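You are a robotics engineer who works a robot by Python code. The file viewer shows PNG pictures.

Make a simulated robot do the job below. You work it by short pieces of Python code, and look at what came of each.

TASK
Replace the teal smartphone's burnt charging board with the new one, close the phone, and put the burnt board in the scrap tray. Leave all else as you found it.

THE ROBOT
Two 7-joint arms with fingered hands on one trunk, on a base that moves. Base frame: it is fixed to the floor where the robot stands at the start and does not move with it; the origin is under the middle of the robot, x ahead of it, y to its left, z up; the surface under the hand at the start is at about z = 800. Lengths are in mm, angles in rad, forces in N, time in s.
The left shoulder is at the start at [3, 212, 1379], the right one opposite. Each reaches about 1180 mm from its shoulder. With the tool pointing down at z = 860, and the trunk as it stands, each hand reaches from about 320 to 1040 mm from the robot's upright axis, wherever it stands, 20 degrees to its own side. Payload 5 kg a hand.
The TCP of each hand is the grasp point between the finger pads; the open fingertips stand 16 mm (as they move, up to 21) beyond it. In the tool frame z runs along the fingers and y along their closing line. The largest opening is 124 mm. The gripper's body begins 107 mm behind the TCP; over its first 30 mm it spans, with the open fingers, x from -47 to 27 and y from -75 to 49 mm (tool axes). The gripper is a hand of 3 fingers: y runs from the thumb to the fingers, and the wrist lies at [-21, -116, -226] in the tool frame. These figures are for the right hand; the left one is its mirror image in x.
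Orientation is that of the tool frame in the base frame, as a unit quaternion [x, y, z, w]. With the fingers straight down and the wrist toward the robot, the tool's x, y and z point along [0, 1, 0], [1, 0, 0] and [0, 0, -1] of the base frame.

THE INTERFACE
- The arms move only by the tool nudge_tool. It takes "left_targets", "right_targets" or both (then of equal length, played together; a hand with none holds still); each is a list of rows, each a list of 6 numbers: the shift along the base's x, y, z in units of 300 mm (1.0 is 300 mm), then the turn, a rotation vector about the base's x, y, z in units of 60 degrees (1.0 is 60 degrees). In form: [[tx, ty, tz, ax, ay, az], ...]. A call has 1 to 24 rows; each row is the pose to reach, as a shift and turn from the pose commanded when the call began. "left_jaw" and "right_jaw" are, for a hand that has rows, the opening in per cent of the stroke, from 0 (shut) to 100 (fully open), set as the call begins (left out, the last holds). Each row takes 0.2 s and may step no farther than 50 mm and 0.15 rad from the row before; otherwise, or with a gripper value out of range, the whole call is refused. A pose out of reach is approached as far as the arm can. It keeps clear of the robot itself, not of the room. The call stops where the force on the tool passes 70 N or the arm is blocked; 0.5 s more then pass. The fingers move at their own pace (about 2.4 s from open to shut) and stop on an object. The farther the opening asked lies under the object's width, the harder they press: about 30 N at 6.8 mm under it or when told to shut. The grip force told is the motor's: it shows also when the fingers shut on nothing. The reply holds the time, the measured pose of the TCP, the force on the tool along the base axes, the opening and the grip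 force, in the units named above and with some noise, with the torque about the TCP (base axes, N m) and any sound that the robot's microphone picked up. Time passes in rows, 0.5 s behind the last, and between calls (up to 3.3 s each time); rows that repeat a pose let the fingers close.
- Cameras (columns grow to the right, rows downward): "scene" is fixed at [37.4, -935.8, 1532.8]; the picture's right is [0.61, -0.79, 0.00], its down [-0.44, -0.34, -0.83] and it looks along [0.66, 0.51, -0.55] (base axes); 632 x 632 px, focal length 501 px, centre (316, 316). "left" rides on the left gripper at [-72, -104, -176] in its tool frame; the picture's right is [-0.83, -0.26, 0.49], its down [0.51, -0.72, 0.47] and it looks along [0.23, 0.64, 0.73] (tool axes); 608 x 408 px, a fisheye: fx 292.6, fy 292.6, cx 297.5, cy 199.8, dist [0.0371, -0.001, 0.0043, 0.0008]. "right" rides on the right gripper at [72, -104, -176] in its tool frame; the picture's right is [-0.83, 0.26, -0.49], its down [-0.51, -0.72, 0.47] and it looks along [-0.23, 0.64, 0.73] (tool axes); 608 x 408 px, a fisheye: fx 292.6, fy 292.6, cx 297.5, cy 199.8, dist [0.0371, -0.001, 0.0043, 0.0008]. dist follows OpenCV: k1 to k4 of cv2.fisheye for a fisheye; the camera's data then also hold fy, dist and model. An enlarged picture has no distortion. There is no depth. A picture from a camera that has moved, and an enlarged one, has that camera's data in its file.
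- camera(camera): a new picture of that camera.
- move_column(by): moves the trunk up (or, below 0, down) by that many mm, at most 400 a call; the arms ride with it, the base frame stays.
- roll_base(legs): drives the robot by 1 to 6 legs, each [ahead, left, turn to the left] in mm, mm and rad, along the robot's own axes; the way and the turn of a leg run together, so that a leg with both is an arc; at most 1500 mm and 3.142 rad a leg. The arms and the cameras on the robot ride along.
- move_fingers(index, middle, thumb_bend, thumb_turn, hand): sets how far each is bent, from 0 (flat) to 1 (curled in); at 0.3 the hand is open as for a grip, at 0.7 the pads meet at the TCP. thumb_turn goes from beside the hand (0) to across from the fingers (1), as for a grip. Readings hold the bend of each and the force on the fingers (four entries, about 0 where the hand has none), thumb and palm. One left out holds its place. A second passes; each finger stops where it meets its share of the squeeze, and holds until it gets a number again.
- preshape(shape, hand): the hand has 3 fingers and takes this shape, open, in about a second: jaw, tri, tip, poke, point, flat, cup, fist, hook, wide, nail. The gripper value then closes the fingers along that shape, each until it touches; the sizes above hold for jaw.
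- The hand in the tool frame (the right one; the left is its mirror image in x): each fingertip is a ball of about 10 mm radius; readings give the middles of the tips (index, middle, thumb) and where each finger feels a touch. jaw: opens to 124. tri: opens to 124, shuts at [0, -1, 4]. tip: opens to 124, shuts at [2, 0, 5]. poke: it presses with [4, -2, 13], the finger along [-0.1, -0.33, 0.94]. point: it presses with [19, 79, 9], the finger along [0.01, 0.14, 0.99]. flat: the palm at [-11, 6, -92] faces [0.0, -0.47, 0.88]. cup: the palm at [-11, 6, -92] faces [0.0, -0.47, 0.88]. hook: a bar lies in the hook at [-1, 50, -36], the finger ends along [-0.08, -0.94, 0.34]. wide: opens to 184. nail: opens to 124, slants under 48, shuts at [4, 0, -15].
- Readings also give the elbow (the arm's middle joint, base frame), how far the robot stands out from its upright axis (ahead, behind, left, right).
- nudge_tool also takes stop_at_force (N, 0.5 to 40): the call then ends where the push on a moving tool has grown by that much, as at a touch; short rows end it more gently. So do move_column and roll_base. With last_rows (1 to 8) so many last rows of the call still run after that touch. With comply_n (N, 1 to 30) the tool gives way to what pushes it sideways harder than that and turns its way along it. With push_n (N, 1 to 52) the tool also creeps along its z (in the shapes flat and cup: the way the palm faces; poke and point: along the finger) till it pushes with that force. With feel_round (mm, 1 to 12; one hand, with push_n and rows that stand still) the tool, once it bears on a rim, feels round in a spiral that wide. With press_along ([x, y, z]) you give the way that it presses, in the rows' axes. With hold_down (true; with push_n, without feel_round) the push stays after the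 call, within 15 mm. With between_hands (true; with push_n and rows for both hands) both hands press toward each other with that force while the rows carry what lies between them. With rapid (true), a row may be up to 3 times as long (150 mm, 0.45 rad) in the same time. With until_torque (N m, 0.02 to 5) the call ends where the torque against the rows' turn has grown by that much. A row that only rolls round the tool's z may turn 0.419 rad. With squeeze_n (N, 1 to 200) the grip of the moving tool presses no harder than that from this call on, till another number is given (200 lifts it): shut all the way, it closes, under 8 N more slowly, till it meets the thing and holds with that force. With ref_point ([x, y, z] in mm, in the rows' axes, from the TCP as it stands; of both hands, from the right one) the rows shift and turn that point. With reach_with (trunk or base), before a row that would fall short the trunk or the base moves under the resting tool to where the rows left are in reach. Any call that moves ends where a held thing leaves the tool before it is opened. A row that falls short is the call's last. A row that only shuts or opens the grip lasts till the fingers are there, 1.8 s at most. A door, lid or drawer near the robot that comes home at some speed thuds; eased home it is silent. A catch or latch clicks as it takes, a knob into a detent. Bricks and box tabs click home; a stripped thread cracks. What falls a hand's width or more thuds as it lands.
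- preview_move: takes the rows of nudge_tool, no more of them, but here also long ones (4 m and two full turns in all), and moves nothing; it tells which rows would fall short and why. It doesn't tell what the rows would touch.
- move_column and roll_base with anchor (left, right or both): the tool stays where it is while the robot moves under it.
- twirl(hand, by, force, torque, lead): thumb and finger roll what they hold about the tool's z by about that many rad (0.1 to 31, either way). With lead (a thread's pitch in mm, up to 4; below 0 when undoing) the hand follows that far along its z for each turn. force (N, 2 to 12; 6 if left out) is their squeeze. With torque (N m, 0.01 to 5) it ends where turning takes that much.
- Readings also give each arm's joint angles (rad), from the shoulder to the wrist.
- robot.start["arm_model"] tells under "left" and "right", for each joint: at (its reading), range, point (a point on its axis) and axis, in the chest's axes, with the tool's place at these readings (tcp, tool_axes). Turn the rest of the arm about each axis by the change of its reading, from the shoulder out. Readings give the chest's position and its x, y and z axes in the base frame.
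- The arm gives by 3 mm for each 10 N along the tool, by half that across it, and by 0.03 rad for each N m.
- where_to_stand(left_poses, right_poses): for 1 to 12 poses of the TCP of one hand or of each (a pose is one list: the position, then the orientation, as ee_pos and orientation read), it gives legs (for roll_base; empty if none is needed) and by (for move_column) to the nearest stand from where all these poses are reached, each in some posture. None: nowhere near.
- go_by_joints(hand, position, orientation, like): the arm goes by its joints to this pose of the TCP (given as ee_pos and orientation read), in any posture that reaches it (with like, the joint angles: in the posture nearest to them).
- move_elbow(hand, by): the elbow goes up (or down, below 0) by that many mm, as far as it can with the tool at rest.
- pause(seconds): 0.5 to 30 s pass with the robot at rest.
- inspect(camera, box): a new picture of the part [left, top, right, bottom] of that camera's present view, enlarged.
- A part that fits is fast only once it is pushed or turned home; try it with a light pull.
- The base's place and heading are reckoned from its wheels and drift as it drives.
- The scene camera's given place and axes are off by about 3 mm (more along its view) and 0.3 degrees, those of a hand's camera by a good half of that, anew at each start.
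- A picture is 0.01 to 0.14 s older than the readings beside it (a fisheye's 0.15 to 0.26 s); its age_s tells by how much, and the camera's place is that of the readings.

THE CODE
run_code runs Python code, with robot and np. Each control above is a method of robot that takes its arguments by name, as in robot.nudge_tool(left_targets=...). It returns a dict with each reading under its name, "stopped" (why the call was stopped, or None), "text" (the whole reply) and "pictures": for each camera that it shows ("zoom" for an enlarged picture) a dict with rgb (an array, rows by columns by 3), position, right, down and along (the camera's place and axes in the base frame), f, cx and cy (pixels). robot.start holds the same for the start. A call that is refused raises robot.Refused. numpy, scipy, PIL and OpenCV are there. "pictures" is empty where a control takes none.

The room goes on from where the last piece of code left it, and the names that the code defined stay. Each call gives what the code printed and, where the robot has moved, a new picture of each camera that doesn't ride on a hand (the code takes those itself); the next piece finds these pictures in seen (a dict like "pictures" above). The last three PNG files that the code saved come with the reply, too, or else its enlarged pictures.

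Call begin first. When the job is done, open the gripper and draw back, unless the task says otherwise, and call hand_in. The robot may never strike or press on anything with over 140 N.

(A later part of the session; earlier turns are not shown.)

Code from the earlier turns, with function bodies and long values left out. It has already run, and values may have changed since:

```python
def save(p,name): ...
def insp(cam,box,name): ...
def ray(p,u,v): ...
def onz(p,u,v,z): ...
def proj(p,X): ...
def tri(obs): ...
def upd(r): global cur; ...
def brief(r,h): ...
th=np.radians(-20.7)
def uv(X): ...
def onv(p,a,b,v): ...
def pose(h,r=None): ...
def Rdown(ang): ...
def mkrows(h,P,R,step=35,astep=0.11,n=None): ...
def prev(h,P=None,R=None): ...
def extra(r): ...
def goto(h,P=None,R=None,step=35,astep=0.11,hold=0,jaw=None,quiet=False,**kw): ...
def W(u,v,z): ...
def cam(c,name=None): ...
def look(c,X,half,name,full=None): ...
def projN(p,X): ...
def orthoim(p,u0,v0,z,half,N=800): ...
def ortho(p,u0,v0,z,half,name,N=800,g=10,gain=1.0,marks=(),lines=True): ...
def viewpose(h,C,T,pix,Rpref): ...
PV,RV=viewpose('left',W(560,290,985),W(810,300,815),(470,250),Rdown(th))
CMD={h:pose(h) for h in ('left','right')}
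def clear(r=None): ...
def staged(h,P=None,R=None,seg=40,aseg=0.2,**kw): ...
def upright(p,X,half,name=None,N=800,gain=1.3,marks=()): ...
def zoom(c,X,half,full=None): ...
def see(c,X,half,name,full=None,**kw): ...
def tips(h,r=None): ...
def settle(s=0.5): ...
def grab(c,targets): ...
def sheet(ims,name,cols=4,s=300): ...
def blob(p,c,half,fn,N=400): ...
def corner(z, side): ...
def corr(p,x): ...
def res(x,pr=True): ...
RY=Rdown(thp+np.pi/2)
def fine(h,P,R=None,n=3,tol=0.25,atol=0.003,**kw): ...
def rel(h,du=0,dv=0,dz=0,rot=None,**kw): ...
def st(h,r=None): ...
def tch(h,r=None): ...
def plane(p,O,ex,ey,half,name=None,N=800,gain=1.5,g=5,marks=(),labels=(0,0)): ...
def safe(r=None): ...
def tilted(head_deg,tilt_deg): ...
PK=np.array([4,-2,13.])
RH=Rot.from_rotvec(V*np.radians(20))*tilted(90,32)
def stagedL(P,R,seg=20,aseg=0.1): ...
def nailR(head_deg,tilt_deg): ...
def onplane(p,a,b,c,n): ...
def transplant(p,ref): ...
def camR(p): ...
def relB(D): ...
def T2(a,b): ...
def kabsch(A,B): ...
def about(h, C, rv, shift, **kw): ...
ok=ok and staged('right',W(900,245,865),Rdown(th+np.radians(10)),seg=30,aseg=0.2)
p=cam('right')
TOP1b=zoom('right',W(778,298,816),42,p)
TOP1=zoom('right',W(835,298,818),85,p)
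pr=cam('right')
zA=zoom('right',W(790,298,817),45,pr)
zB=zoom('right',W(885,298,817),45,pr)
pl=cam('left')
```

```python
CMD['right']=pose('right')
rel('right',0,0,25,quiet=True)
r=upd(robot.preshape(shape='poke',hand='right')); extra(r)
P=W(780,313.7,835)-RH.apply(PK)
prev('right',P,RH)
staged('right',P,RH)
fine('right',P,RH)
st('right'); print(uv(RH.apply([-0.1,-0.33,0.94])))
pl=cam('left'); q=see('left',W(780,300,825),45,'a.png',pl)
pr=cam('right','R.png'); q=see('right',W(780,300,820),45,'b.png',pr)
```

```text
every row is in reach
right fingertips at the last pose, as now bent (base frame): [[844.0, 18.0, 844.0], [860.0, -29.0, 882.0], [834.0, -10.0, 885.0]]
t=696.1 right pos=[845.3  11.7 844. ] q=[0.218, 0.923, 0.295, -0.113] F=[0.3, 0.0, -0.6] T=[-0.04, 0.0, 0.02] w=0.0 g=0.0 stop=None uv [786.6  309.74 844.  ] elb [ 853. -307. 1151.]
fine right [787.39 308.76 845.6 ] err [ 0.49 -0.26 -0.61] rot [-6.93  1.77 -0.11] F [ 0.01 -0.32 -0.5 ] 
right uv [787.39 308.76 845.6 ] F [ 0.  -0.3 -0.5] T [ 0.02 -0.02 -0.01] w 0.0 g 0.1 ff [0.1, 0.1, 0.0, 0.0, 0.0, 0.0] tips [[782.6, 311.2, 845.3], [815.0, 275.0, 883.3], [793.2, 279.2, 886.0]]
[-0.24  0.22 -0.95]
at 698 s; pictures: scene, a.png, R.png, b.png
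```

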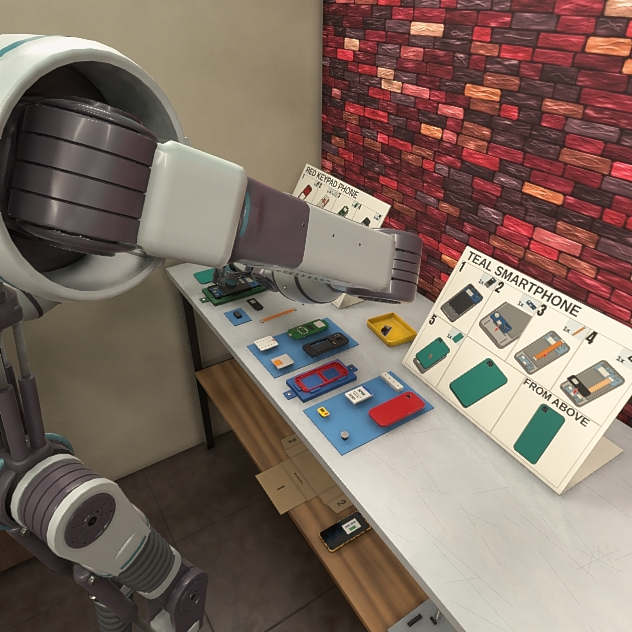

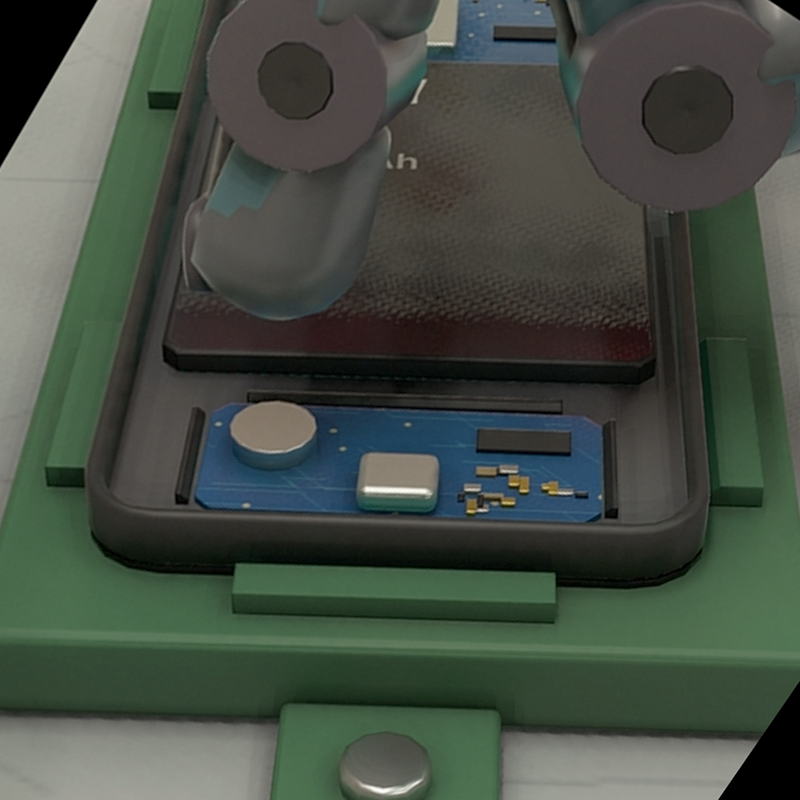

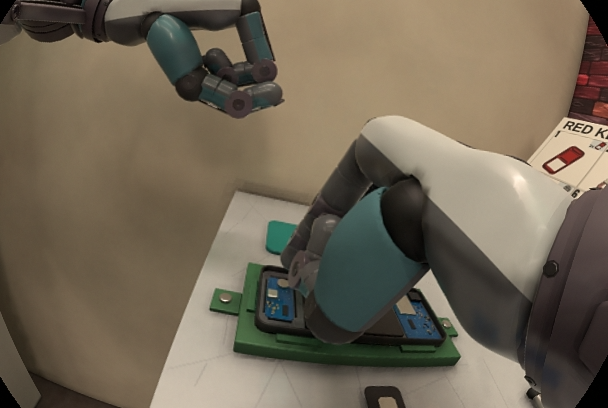

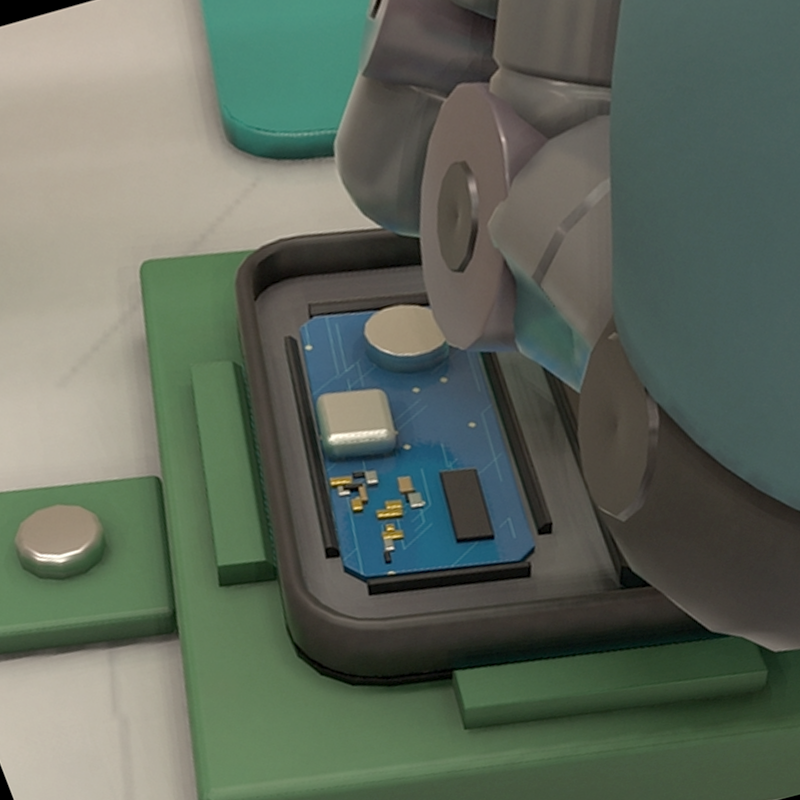

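```python
rel('right',-2.3,2.2,-11,step=6,quiet=True); st('right')
r=rel('right',0,0,-10,step=1,stop_at_force=2); st('right'); tch('right')
r=goto('right',hold=6,push_n=5,press_along=[0,0,-1]); st('right'); tch('right')
pl=cam('left'); q=see('left',W(780,300,822),35,'a.png',pl)
```

```text
right uv [785.73 310.91 833.3 ] F [ 0.8 -0.4  0.2] T [-0.02 -0.04 -0.01] w 0.0 g 0.1 ff [0.0, 0.1, 0.1, 0.0, 0.0, 0.0] tips [[781.0, 313.4, 833.0], [813.3, 277.1, 871.0], [791.6, 281.4, 873.7]]
t=701.0 right pos=[845.2  12.3 829. ] q=[0.217, 0.922, 0.3, -0.114] F=[-0.8, -0.8, -0.9] T=[0.05, 0.01, -0.02] w=0.0 g=0.0 stop=stopped in row 9 (right hand): the force on the tool changed by as much as was asked; the commanded pose now lies on the row's line, as far along as the tool got uv [786.29 310.26 829.  ] elb [ 846. -305. 1137.]
   >> stopped in row 9 (right hand): the force on the tool changed by as much as was asked; the commanded pose now lies on the row's line, as far along as the tool got
right uv [786.29 310.26 829.  ] F [-0.5 -1.  -0.9] T [ 0.04  0.03 -0.02] w 0.0 g 0.0 ff [0.1, 0.0, 0.0, 0.0, 0.1, 0.0] tips [[781.5, 312.7, 828.7], [813.9, 276.5, 866.7], [792.1, 280.7, 869.4]]
  no touch meanF None
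t=702.9 right pos=[845.3  12.  826.8] q=[0.216, 0.922, 0.3, -0.115] F=[0.4, -0.4, 5.4] T=[0.06, 0.04, -0.02] w=0.0 g=0.0 stop=None uv [786.49 310.02 826.8 ] elb [ 843. -304. 1139.]
right uv [786.49 310.02 826.8 ] F [ 0.5 -0.2  5.4] T [ 0.04  0.06 -0.02] w 0.0 g 0.0 ff [5.1, 0.0, 0.0, 0.0, 0.1, 0.0] tips [[782.1, 314.3, 826.5], [814.2, 276.3, 864.5], [792.5, 280.5, 867.2]]
  touch [[781.6, 314.3, 818.7], None, None] meanF [ 0.07 -0.08  3.11]
at 703 s; pictures: scene, a.png
```

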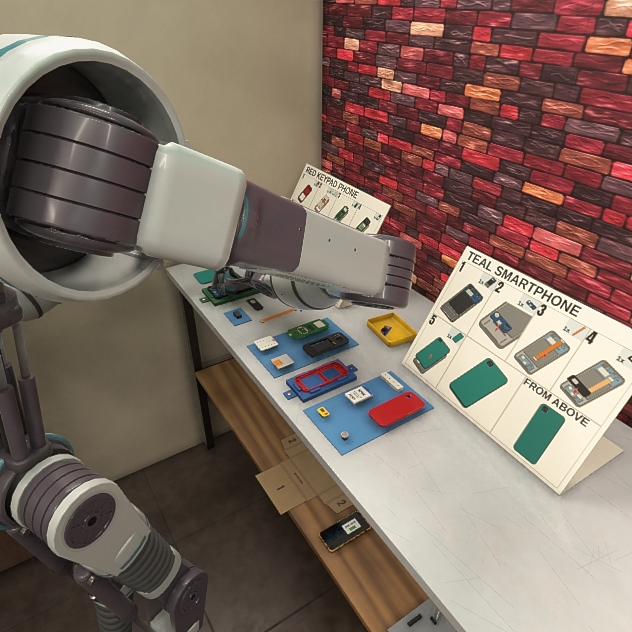

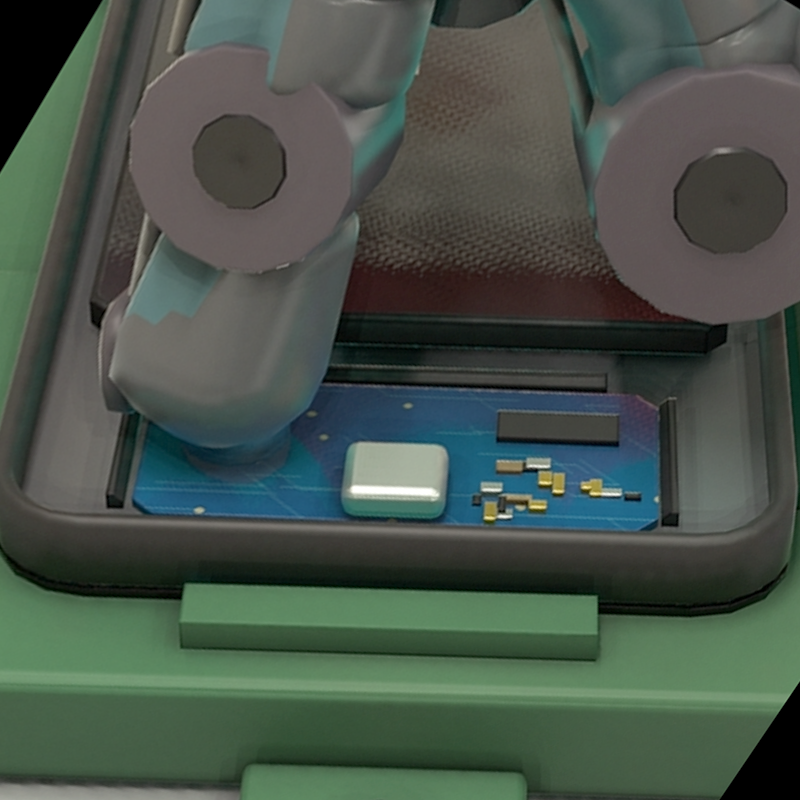

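```python
CMD['right']=pose('right')
rel('right',0,0,8,step=4,quiet=True)
rel('right',-0.3,-30,0,step=10,quiet=True,hold=1); st('right')
r=rel('right',0,0,-8,step=1.5,stop_at_force=2.5,quiet=True); st('right'); tch('right')
r=goto('right',hold=9,push_n=6,press_along=[0,0,-1]); st('right'); tch('right')
pl=cam('left'); q=see('left',W(780,300,822),35,'a.png',pl)
```

```text
right uv [785.77 279.39 831.6 ] F [-0.2 -0.2 -0.1] T [0.01 0.03 0.01] w 0.0 g 0.1 ff [0.1, 0.1, 0.0, 0.1, 0.0, 0.0] tips [[780.7, 282.9, 830.4], [813.3, 245.7, 869.4], [791.6, 250.0, 872.1]]
   >> stopped in row 6 (right hand): the force on the tool changed by as much as was asked; the commanded pose now lies on the row's line, as far along as the tool got
right uv [784.94 280.46 826.9 ] F [0.4 0.9 0.3] T [-0.03 -0.01 -0.01] w 0.0 g 0.1 ff [0.0, 0.1, 0.0, 0.0, 0.0, 0.0] tips [[779.8, 283.9, 825.7], [812.5, 246.7, 864.7], [790.7, 251.0, 867.4]]
  no touch meanF None
t=709.7 right pos=[833.7 -16.2 824.2] q=[0.216, 0.922, 0.302, -0.115] F=[-0.2, -0.6, 6.3] T=[0.04, -0.02, 0.0] w=0.0 g=0.1 stop=None uv [785.61 279.54 824.2 ] elb [ 844. -337. 1134.]
right uv [785.61 279.54 824.2 ] F [ 0.  -0.6  6.3] T [ 0.04 -0.    0.  ] w 0.0 g 0.1 ff [5.8, 0.0, 0.1, 0.0, 0.0, 0.1] tips [[780.5, 283.0, 823.0], [813.4, 245.7, 861.8], [791.6, 249.9, 864.5]]
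  touch [[782.4, 284.1, 814.6], None, None] meanF [ 0.15 -0.35  4.31]
at 710 s; pictures: scene, a.png
```

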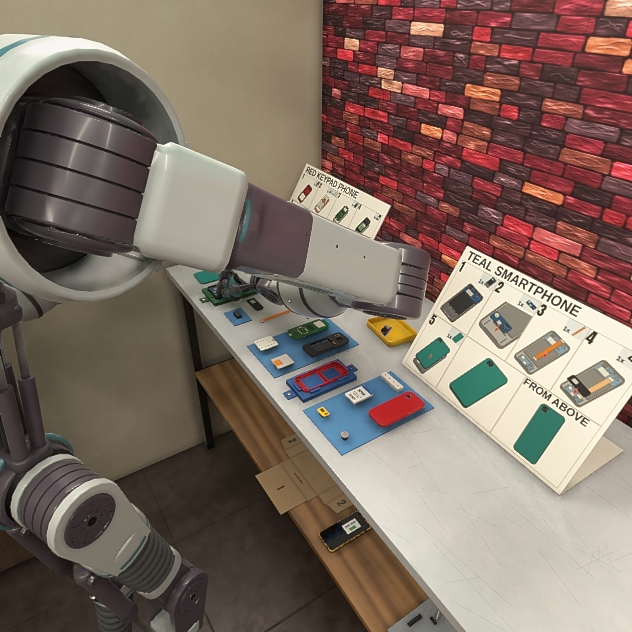

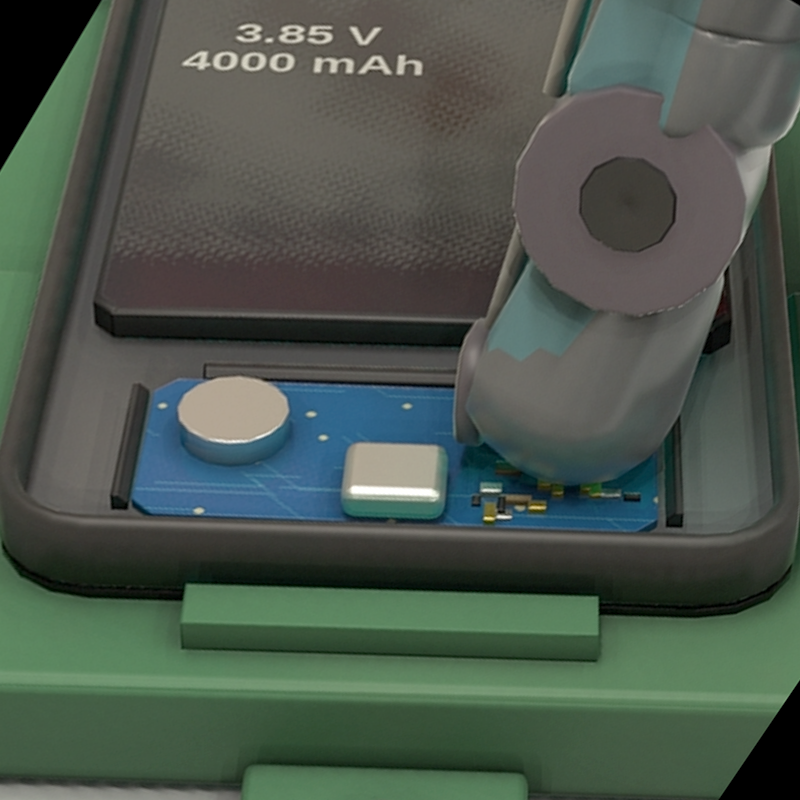

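```python
CMD['right']=pose('right')
rel('right',0,0,10,step=3,quiet=True)
rel('right',0,0,35,quiet=True)
RF=nailR(90,4.5); print([np.round(uv(RF.apply(e_)),3) for e_ in np.eye(3)])
staged('right',W(900,180,885),RF)
r=upd(robot.preshape(shape='nail',hand='right')); extra(r)
goto('right',W(905,125,850),RF,jaw=13,hold=4,squeeze_n=3)
stagedL(PV+W(0,-55,0),RV)
st('right')
pr=cam('right','R.png'); zA=zoom('right',W(878,125,802),70,pr); ortho(zA,878,125,802.2,70,'a.png',gain=1.3,lines=False)
pl=cam('left'); qL=see('left',W(880,125,810),70,'b.png',pl)
```

```text
[array([-1.,  0.,  0.]), array([0.  , 1.  , 0.08]), array([ 0.  ,  0.08, -1.  ])]
t=715.9 right pos=[ 904.1 -148.6  882.5] q=[0.183, 0.982, 0.036, 0.008] F=[0.9, 0.0, -0.5] T=[0.04, -0.04, 0.01] w=0.0 g=0.1 stop=None uv [898.26 180.57 882.5 ] elb [ 897. -255. 1420.]
t=718.6 right pos=[ 890.7 -202.   848.7] q=[0.182, 0.983, 0.035, 0.007] F=[-0.8, 0.5, 0.5] T=[-0.06, 0.02, -0.02] w=33.0 g=0.0 stop=None uv [904.6  125.88 848.7 ] elb [ 909. -308. 1386.]
t=721.7 left pos=[808.8  67.1 926.1] q=[0.72, 0.603, 0.251, 0.234] F=[0.7, -0.1, 0.5] T=[-0.02, 0.0, 0.01] w=118.9 g=0.1 stop=None uv [732.87 348.66 926.1 ] elb [121. 112. 925.]
right uv [906.36 124.62 848.  ] F [ 0.3  0.4 -0.2] T [-0.01  0.01  0.01] w 16.7 g 0.1 ff [0.0, 0.0, 0.0, 0.0, 0.0, 0.0] tips [[901.2, 141.3, 863.5], [919.2, 116.3, 904.7], [903.2, 104.3, 863.1]]
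at 722 s; pictures: scene, R.png, a.png, b.png
```

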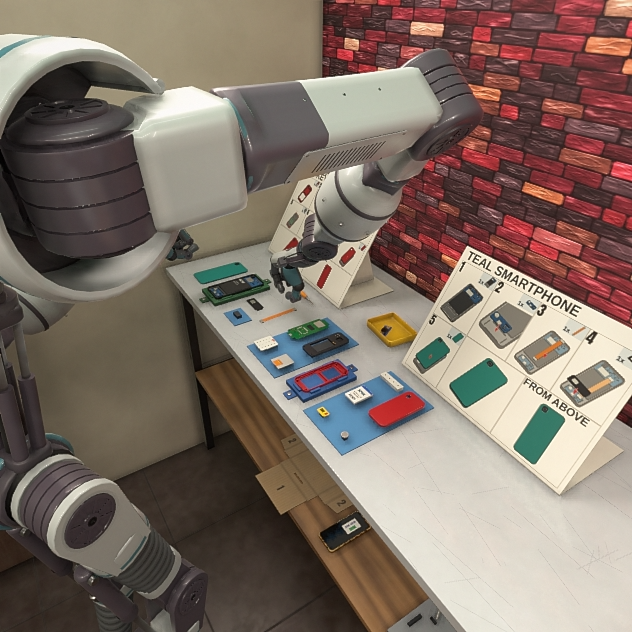

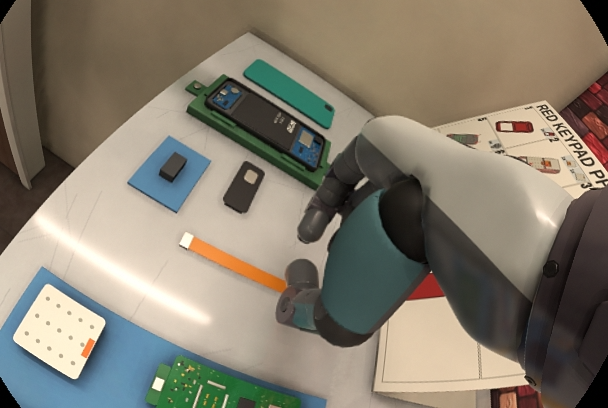

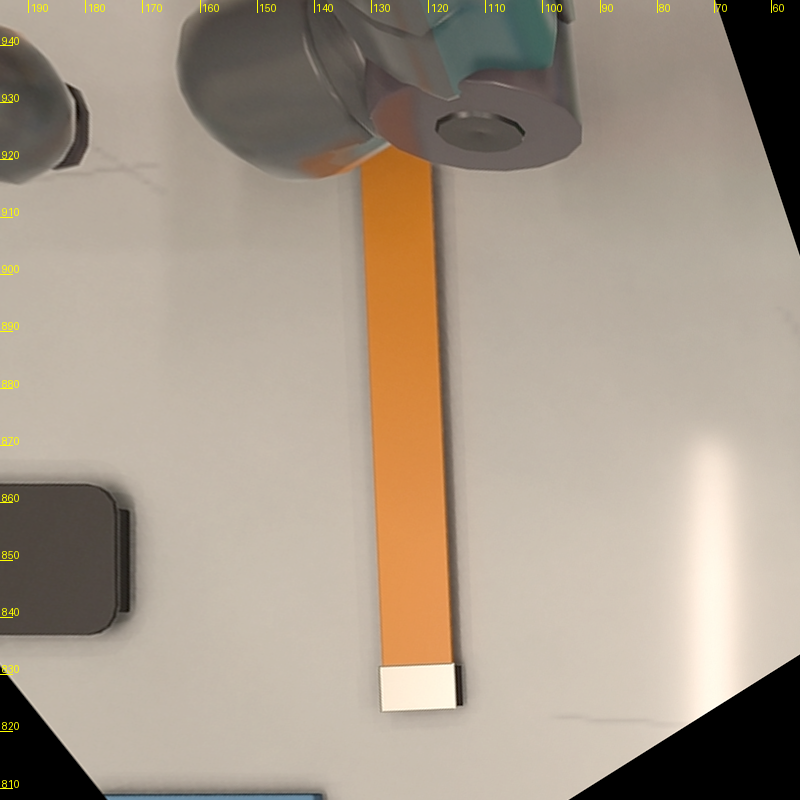

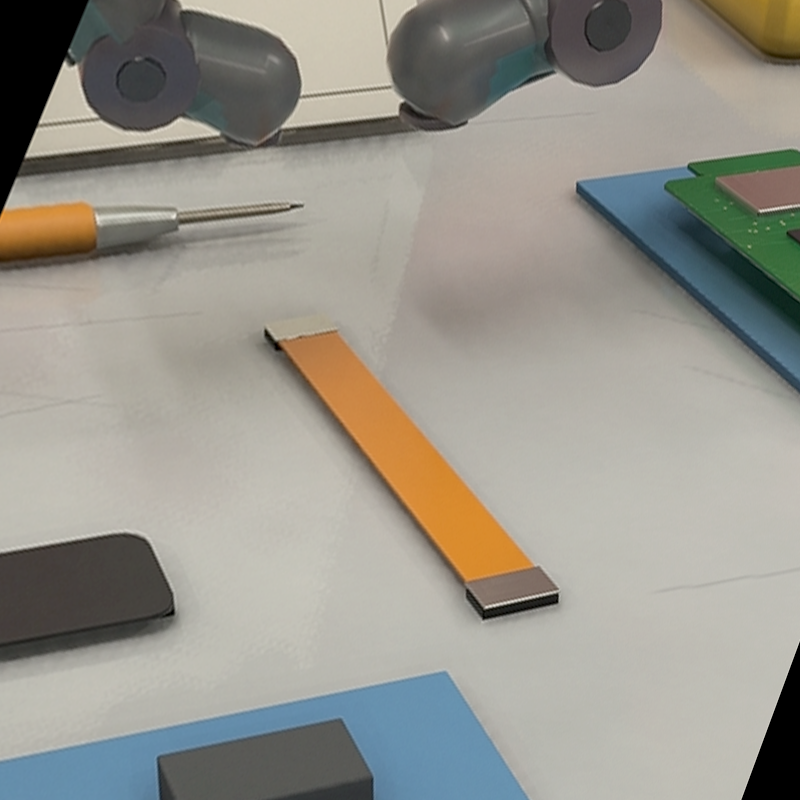

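```python
RF2=nailR(92.4,4.5)
goto('right',W(904,125.8,806),RF2,step=12,jaw=10,hold=2,quiet=True)
fine('right',W(904,125.8,801),RF2); st('right')
qL=see('left',W(900,125,803),25,'a.png')
qR=see('right',W(900,125,803),25,'b.png')
```

```text
fine right [902.8  125.84 800.9 ] err [ 1.2  -0.04  0.1 ] rot [5.11 2.34 4.63] F [ 0.38  0.68 -0.5 ] 
right uv [902.8  125.84 800.9 ] F [ 0.4  0.7 -0.5] T [0.03 0.01 0.01] w 13.4 g 0.2 ff [0.0, 0.0, 0.0, 0.0, 0.1, 0.1] tips [[896.9, 141.0, 817.4], [916.2, 117.6, 856.8], [900.2, 107.7, 815.9]]
at 725 s; pictures: scene, a.png, b.png
```

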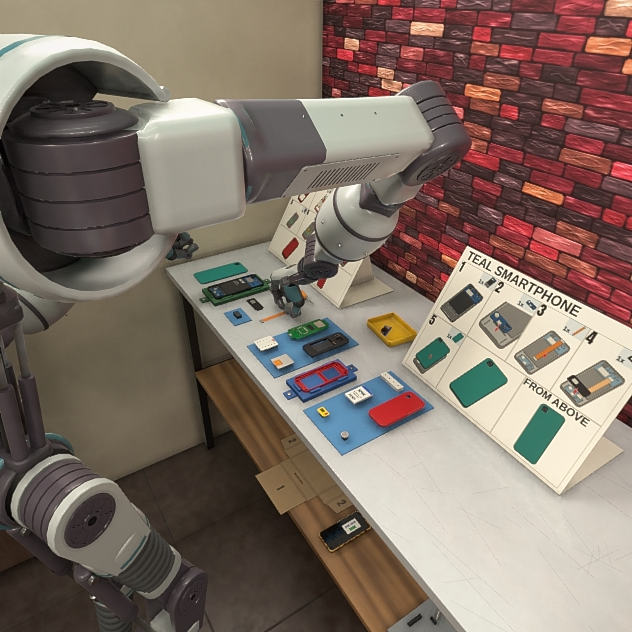

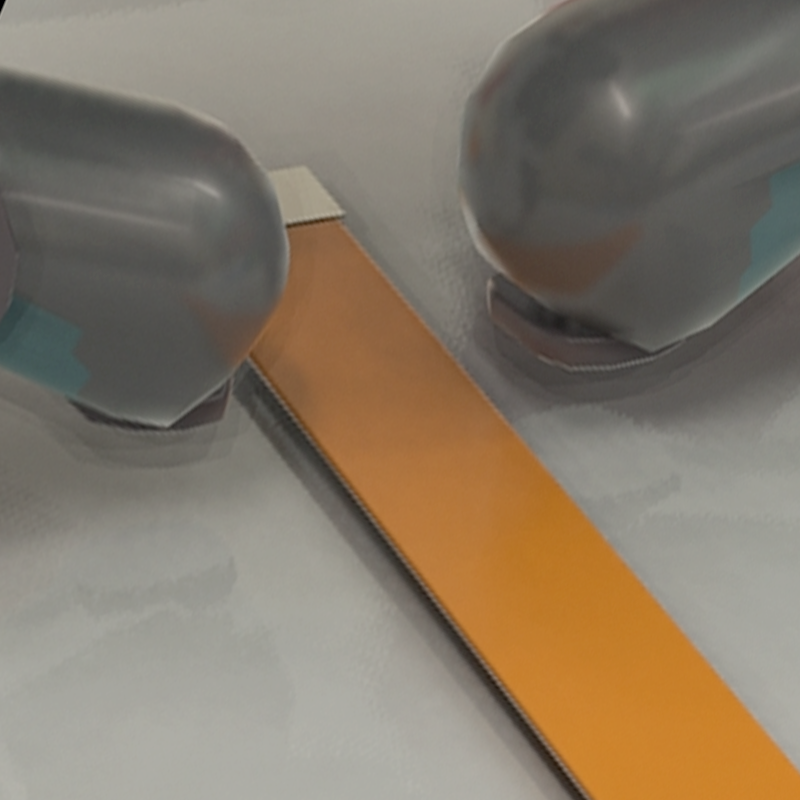

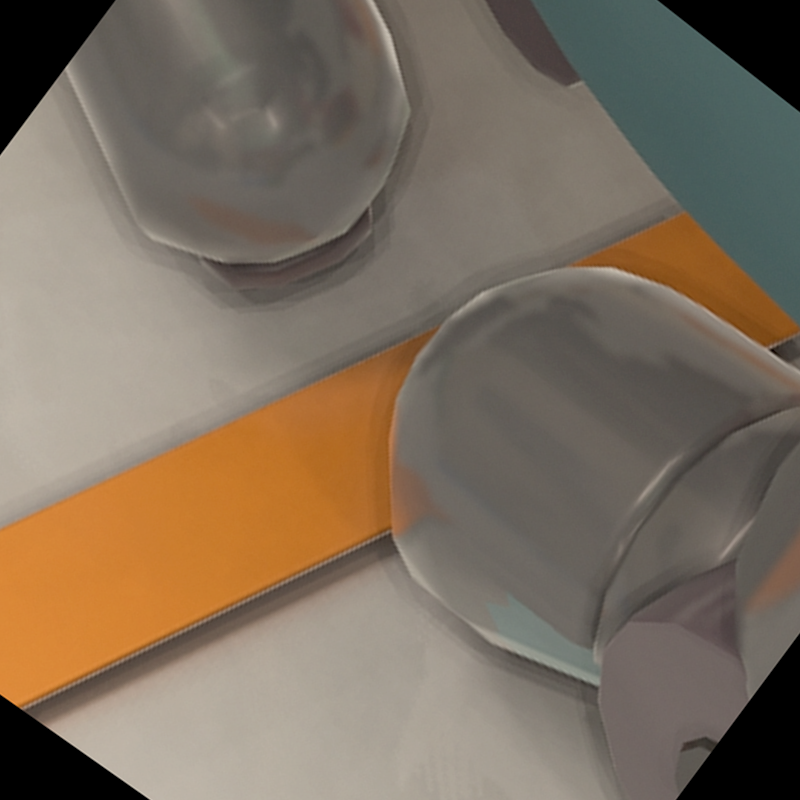

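```python
r=rel('right',0,0,-3,step=1,quiet=True)
r=goto('right',hold=8,push_n=2.5,press_along=[0,0,-1],quiet=True); st('right'); tch('right')
qL=see('left',W(900,125,803),25,'a.png')
qR=see('right',W(900,125,803),25,'b.png')
```

```text
right uv [901.48 124.81 795.  ] F [0.  0.2 3.3] T [-0.05  0.01  0.03] w 13.5 g 0.0 ff [0.1, 0.1, 0.0, 0.1, 4.0, 0.0] tips [[895.6, 139.9, 811.5], [915.0, 116.6, 850.9], [898.9, 106.7, 810.0]]
  touch [None, None, [899.3, 107.4, 799.2]] meanF [-0.06  0.01  1.82]
at 728 s; pictures: scene, a.png, b.png
```

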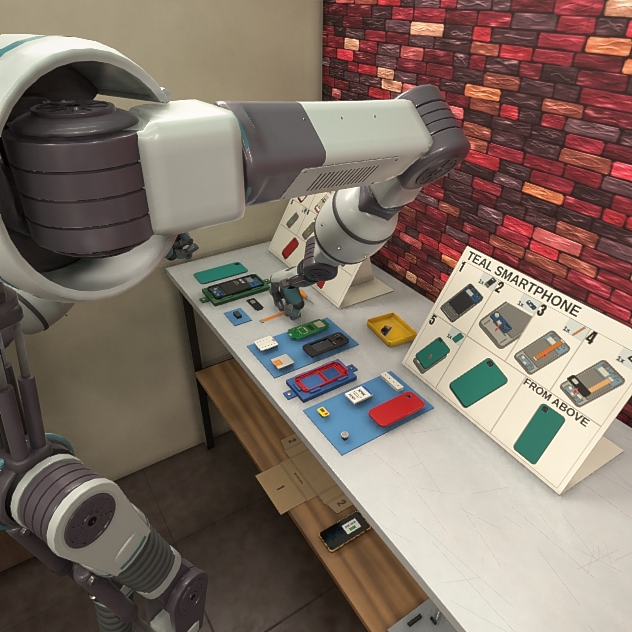

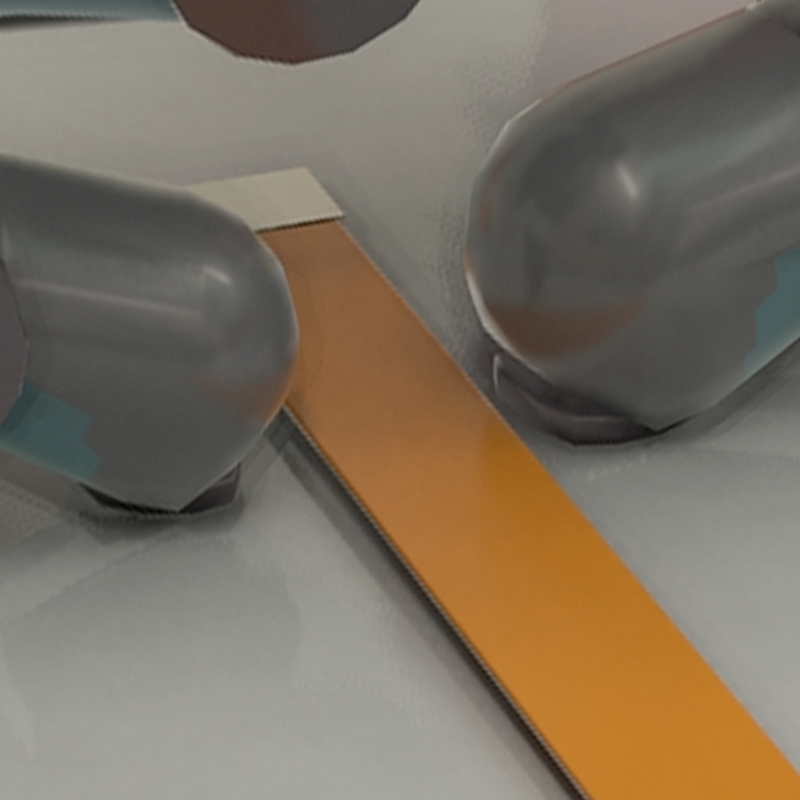

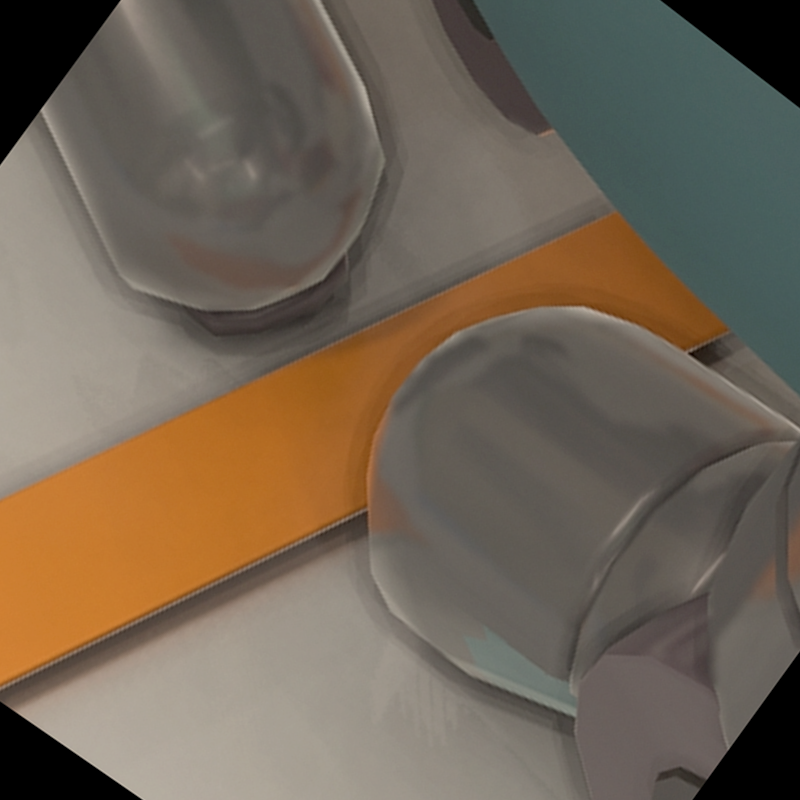

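```python
r=goto('right',hold=10,jaw=0,squeeze_n=3,push_n=2,press_along=[0,0,-1],quiet=True); st('right'); tch('right')
qL=see('left',W(900,125,803),25,'a.png')
qR=see('right',W(900,125,803),25,'b.png')
```

```text
right uv [902.18 125.5  795.7 ] F [-0.4 -0.1  1.9] T [-0.03 -0.01  0.  ] w 3.4 g 2.6 ff [3.3, 0.0, 0.0, 0.0, 5.1, 0.0] tips [[896.0, 135.1, 810.3], [915.3, 116.3, 858.9], [899.0, 111.8, 811.6]]
  touch [[901.2, 129.0, 802.2], None, [898.7, 116.6, 801.5]] meanF [0.09 0.01 1.93]
at 732 s; pictures: scene, a.png, b.png
```

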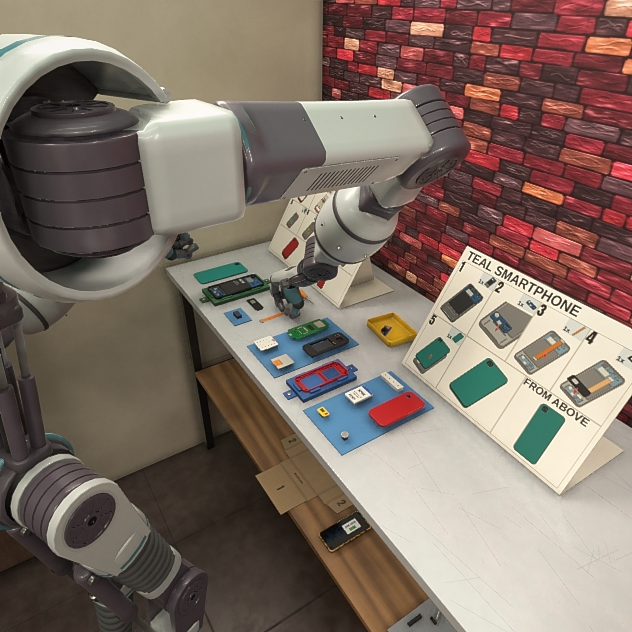

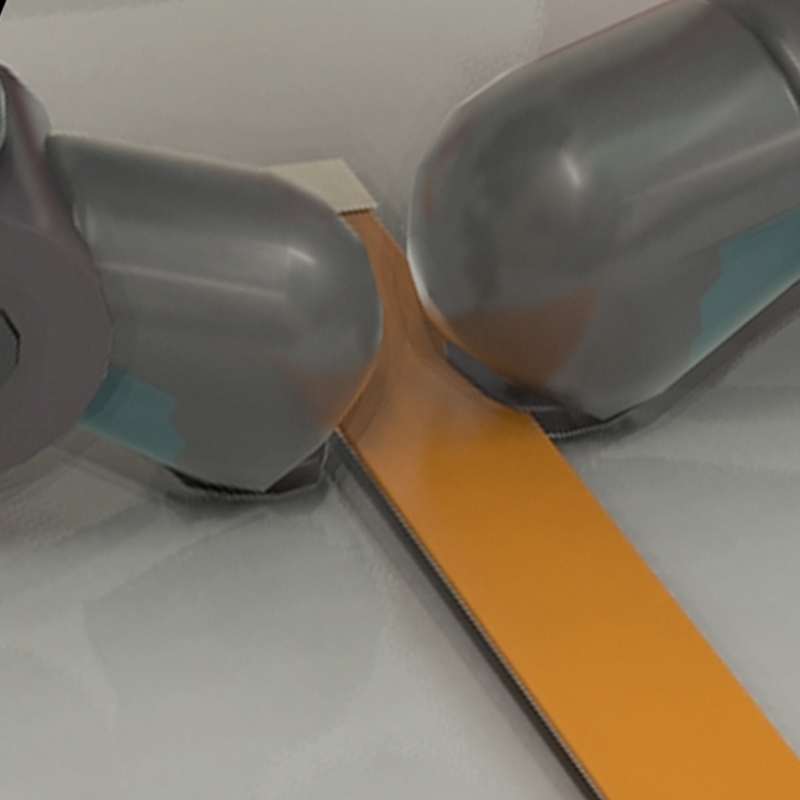

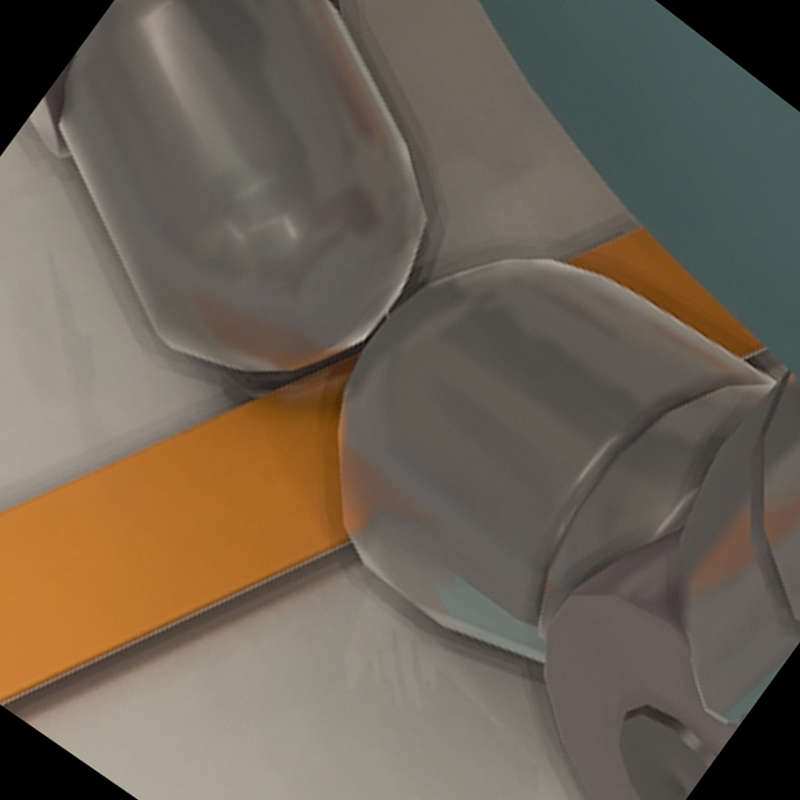

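```python
CMD['right']=pose('right')
r=rel('right',0,0,8,step=1.5,quiet=True,hold=1); st('right'); tch('right')
qL=see('left',W(875,123,808),45,'a.png')
qR=see('right',W(870,123,808),55,'b.png')
```

```text
right uv [903.27 125.16 802.6 ] F [-0.2 -0.2  0.3] T [ 0.02 -0.02  0.  ] w 3.1 g 3.0 ff [2.7, 0.0, 0.0, 0.0, 4.6, 0.1] tips [[897.1, 134.8, 817.2], [916.4, 115.9, 865.8], [900.1, 111.5, 818.5]]
  touch [[902.9, 128.8, 809.4], None, [899.8, 116.9, 808.9]] meanF None
at 733 s; pictures: scene, a.png, b.png
```

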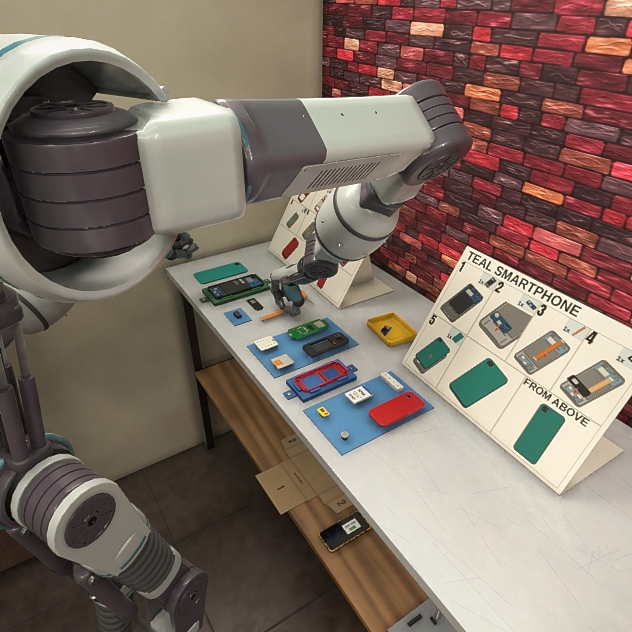

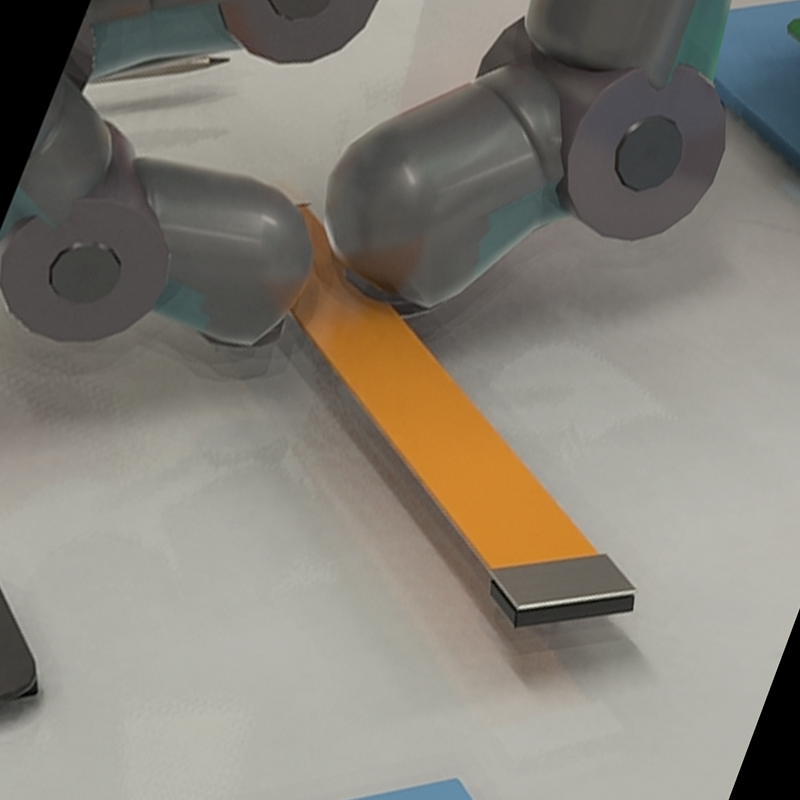

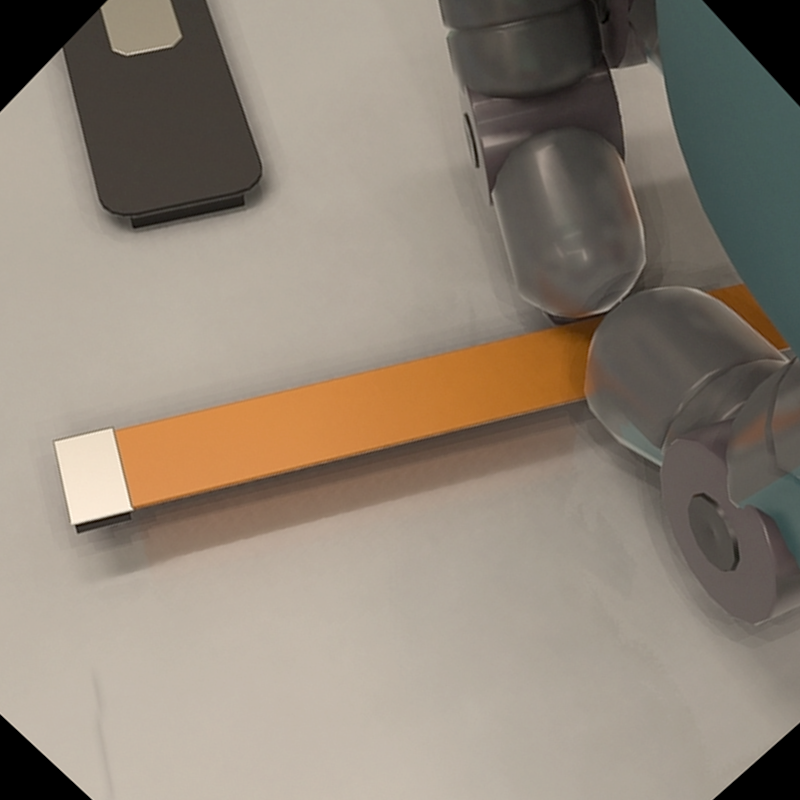

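```python
def line3(aL,bL,aR,bR,pL=None,pR=None):
    pL=pL or qL; pR=pR or qR
    o1,d1=ray(pL,*aL); _,d2=ray(pL,*bL); n1=np.cross(d1,d2); n1/=np.linalg.norm(n1)
    o2,e1=ray(pR,*aR); _,e2=ray(pR,*bR); n2=np.cross(e1,e2); n2/=np.linalg.norm(n2)
    A=o2+e1*((o1-o2)@n1)/(e1@n1); B=o2+e2*((o1-o2)@n1)/(e2@n1)
    d=uv(B-A); print('   line',uv(A),uv(B),'yaw',round(np.degrees(np.arctan2(d[1],d[0])),2),'pitch',round(np.degrees(np.arctan2(d[2],d[0])),2),'planes',round(np.degrees(np.arccos(abs(n1@n2)))))
    return A,B
c=[T2((491,570),(115,428)),T2((607,555),(133,510)),T2((635,590),(73,525)),T2((518,605),(54,440))]
print('plug',uv(np.mean(c,0)),'rel',uv(np.mean(c,0)-pose('right')[0]))
line3((494,569),(296,313),(118,430),(560,325)); line3((598,555),(400,314),(133,506),(583,398))
rel('right',0,0,32,step=8,quiet=True)
RF3=nailR(90,4.5)
goto('right',W(857,284.5,835),RF3,step=12,quiet=True,hold=1)
stagedL(PV,RV); st('right')
qL=see('left',W(810,286,828),35,'a.png')
qR=see('right',W(820,286,828),55,'b.png')
```

```text
[832.01 127.76 810.96] 0.62
    [832.04 114.93 810.1 ] 0.74
    [824.38 114.89 810.27] 0.91
    [824.01 127.82 811.47] 0.73
plug [828.11 121.35 810.7 ] rel [-75.16  -3.81   8.1 ]
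   line [831.97 127.19 810.3 ] [895.2  128.3  809.45] yaw 1.01 pitch -0.77 planes 70
   line [831.7  115.43 809.19] [894.19 116.08 808.17] yaw 0.6 pitch -0.94 planes 69
t=741.1 left pos=[827.8 119.2 926. ] q=[0.72, 0.601, 0.254, 0.235] F=[-0.4, -0.3, -0.2] T=[-0.02, 0.01, 0.01] w=118.9 g=0.0 stop=None uv [732.23 404.11 926.  ] elb [117. 165. 941.]
right uv [857.48 284.25 834.8 ] F [ 0.6  0.3 -0.2] T [-0.02 -0.02 -0.01] w 2.9 g 3.2 ff [2.6, 0.1, 0.0, 0.1, 4.9, 0.0] tips [[851.7, 294.1, 849.4], [870.5, 274.6, 897.9], [853.9, 270.7, 850.7]]
at 741 s; pictures: scene, a.png, b.png
```

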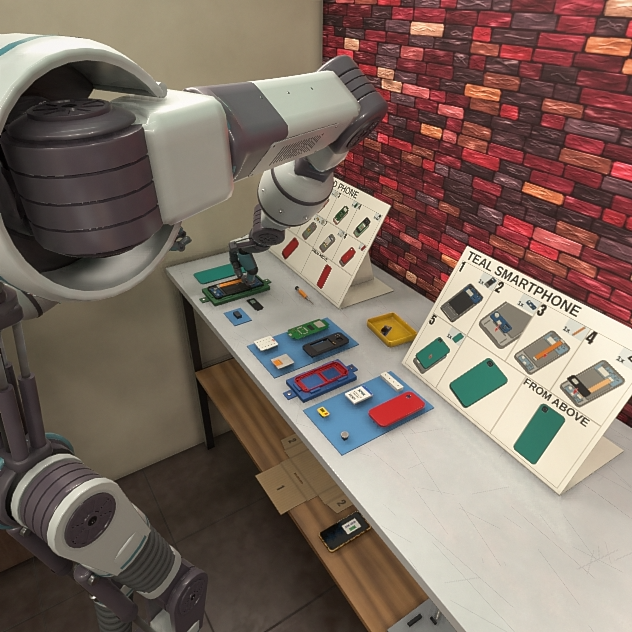

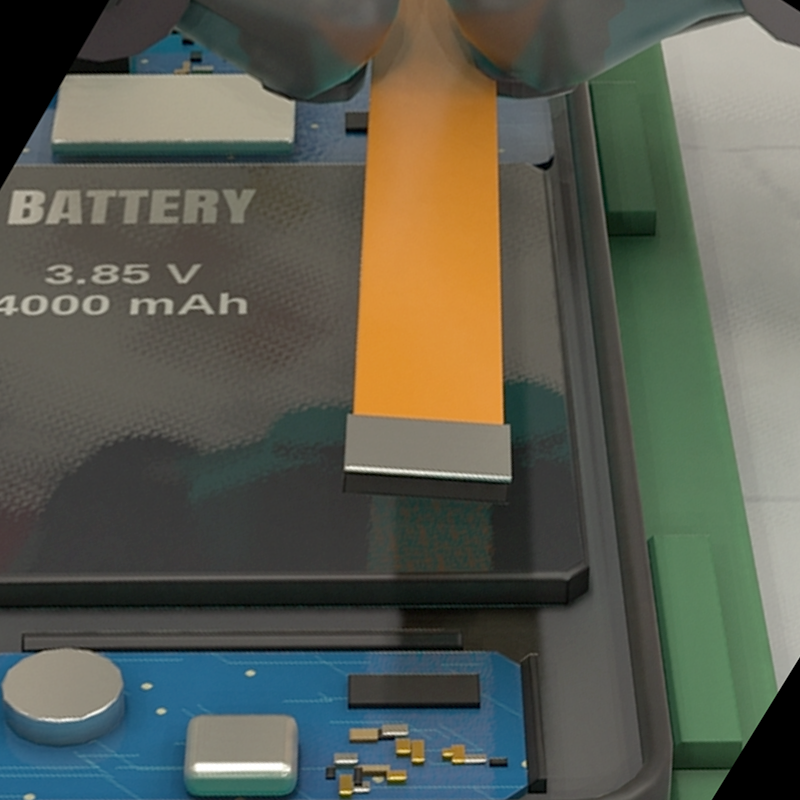

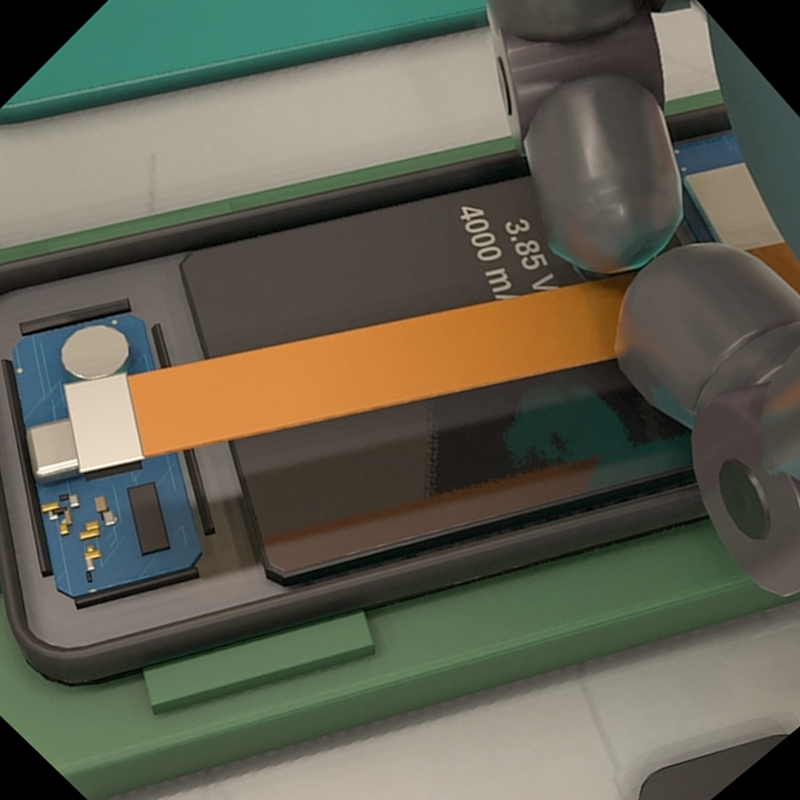

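```python
c=[T2((347,414),(127,374)),T2((511,425),(143,458)),T2((512,479),(80,472)),T2((345,468),(65,385))]
s=[T2((349,675),(156,483)),T2((479,675),(169,549)),T2((480,702),(140,554)),T2((349,702),(127,487))]
print('plug',uv(np.mean(c,0)),'sock',uv(np.mean(s,0)),'d',uv(np.mean(s,0)-np.mean(c,0)))
line3((353,413),(371,85),(129,376),(620,278)); line3((504,424),(497,100),(143,456),(615,357))
line3((587,567),(552,168),(283,577),(690,470))
print(uv(qL['position']),uv(qR['position']))
```

```text
[784.93 290.21 842.47] 0.21
    [784.36 277.33 841.81] 0.13
    [776.58 277.51 841.87] 0.15
    [777.03 290.41 842.71] 0.08
    [785.3  290.25 816.46] 0.22
    [784.95 279.31 816.54] 0.39
    [780.96 279.4  816.85] 0.31
    [781.21 290.33 816.89] 0.08
plug [780.72 283.86 842.21] sock [783.1  284.82 816.68] d [  2.38   0.96 -25.53]
   line [785.04 289.92 842.02] [851.76 288.33 840.47] yaw -1.36 pitch -1.34 planes 35
   line [784.37 277.95 841.12] [846.54 276.56 839.63] yaw -1.28 pitch -1.38 planes 37
   line [798.66 269.85 817.09] [857.86 269.71 817.64] yaw -0.14 pitch 0.53 planes 35
[560.77 287.8  986.3 ] [ 784.49  167.62 1000.3 ]
at 741 s; pictures: none, as the robot has not moved
```

```python
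C=np.mean(c,0)
about('right',C,W(*np.radians([-2,-1.4,1.35])),W(2.4,1.0,-18.5),step=4,hold=2,quiet=True); st('right')
qL=see('left',W(808,286,824),35,'a.png')
qR=see('right',W(820,286,822),55,'b.png')
```

```text
right uv [859.84 287.06 818.2 ] F [ 0.4 -0.1  0.4] T [ 0.01 -0.02  0.  ] w 2.9 g 3.3 ff [2.7, 0.0, 0.1, 0.0, 4.7, 0.1] tips [[853.5, 297.2, 832.3], [871.3, 279.7, 881.9], [856.1, 274.0, 834.5]]
at 743 s; pictures: scene, a.png, b.png
```

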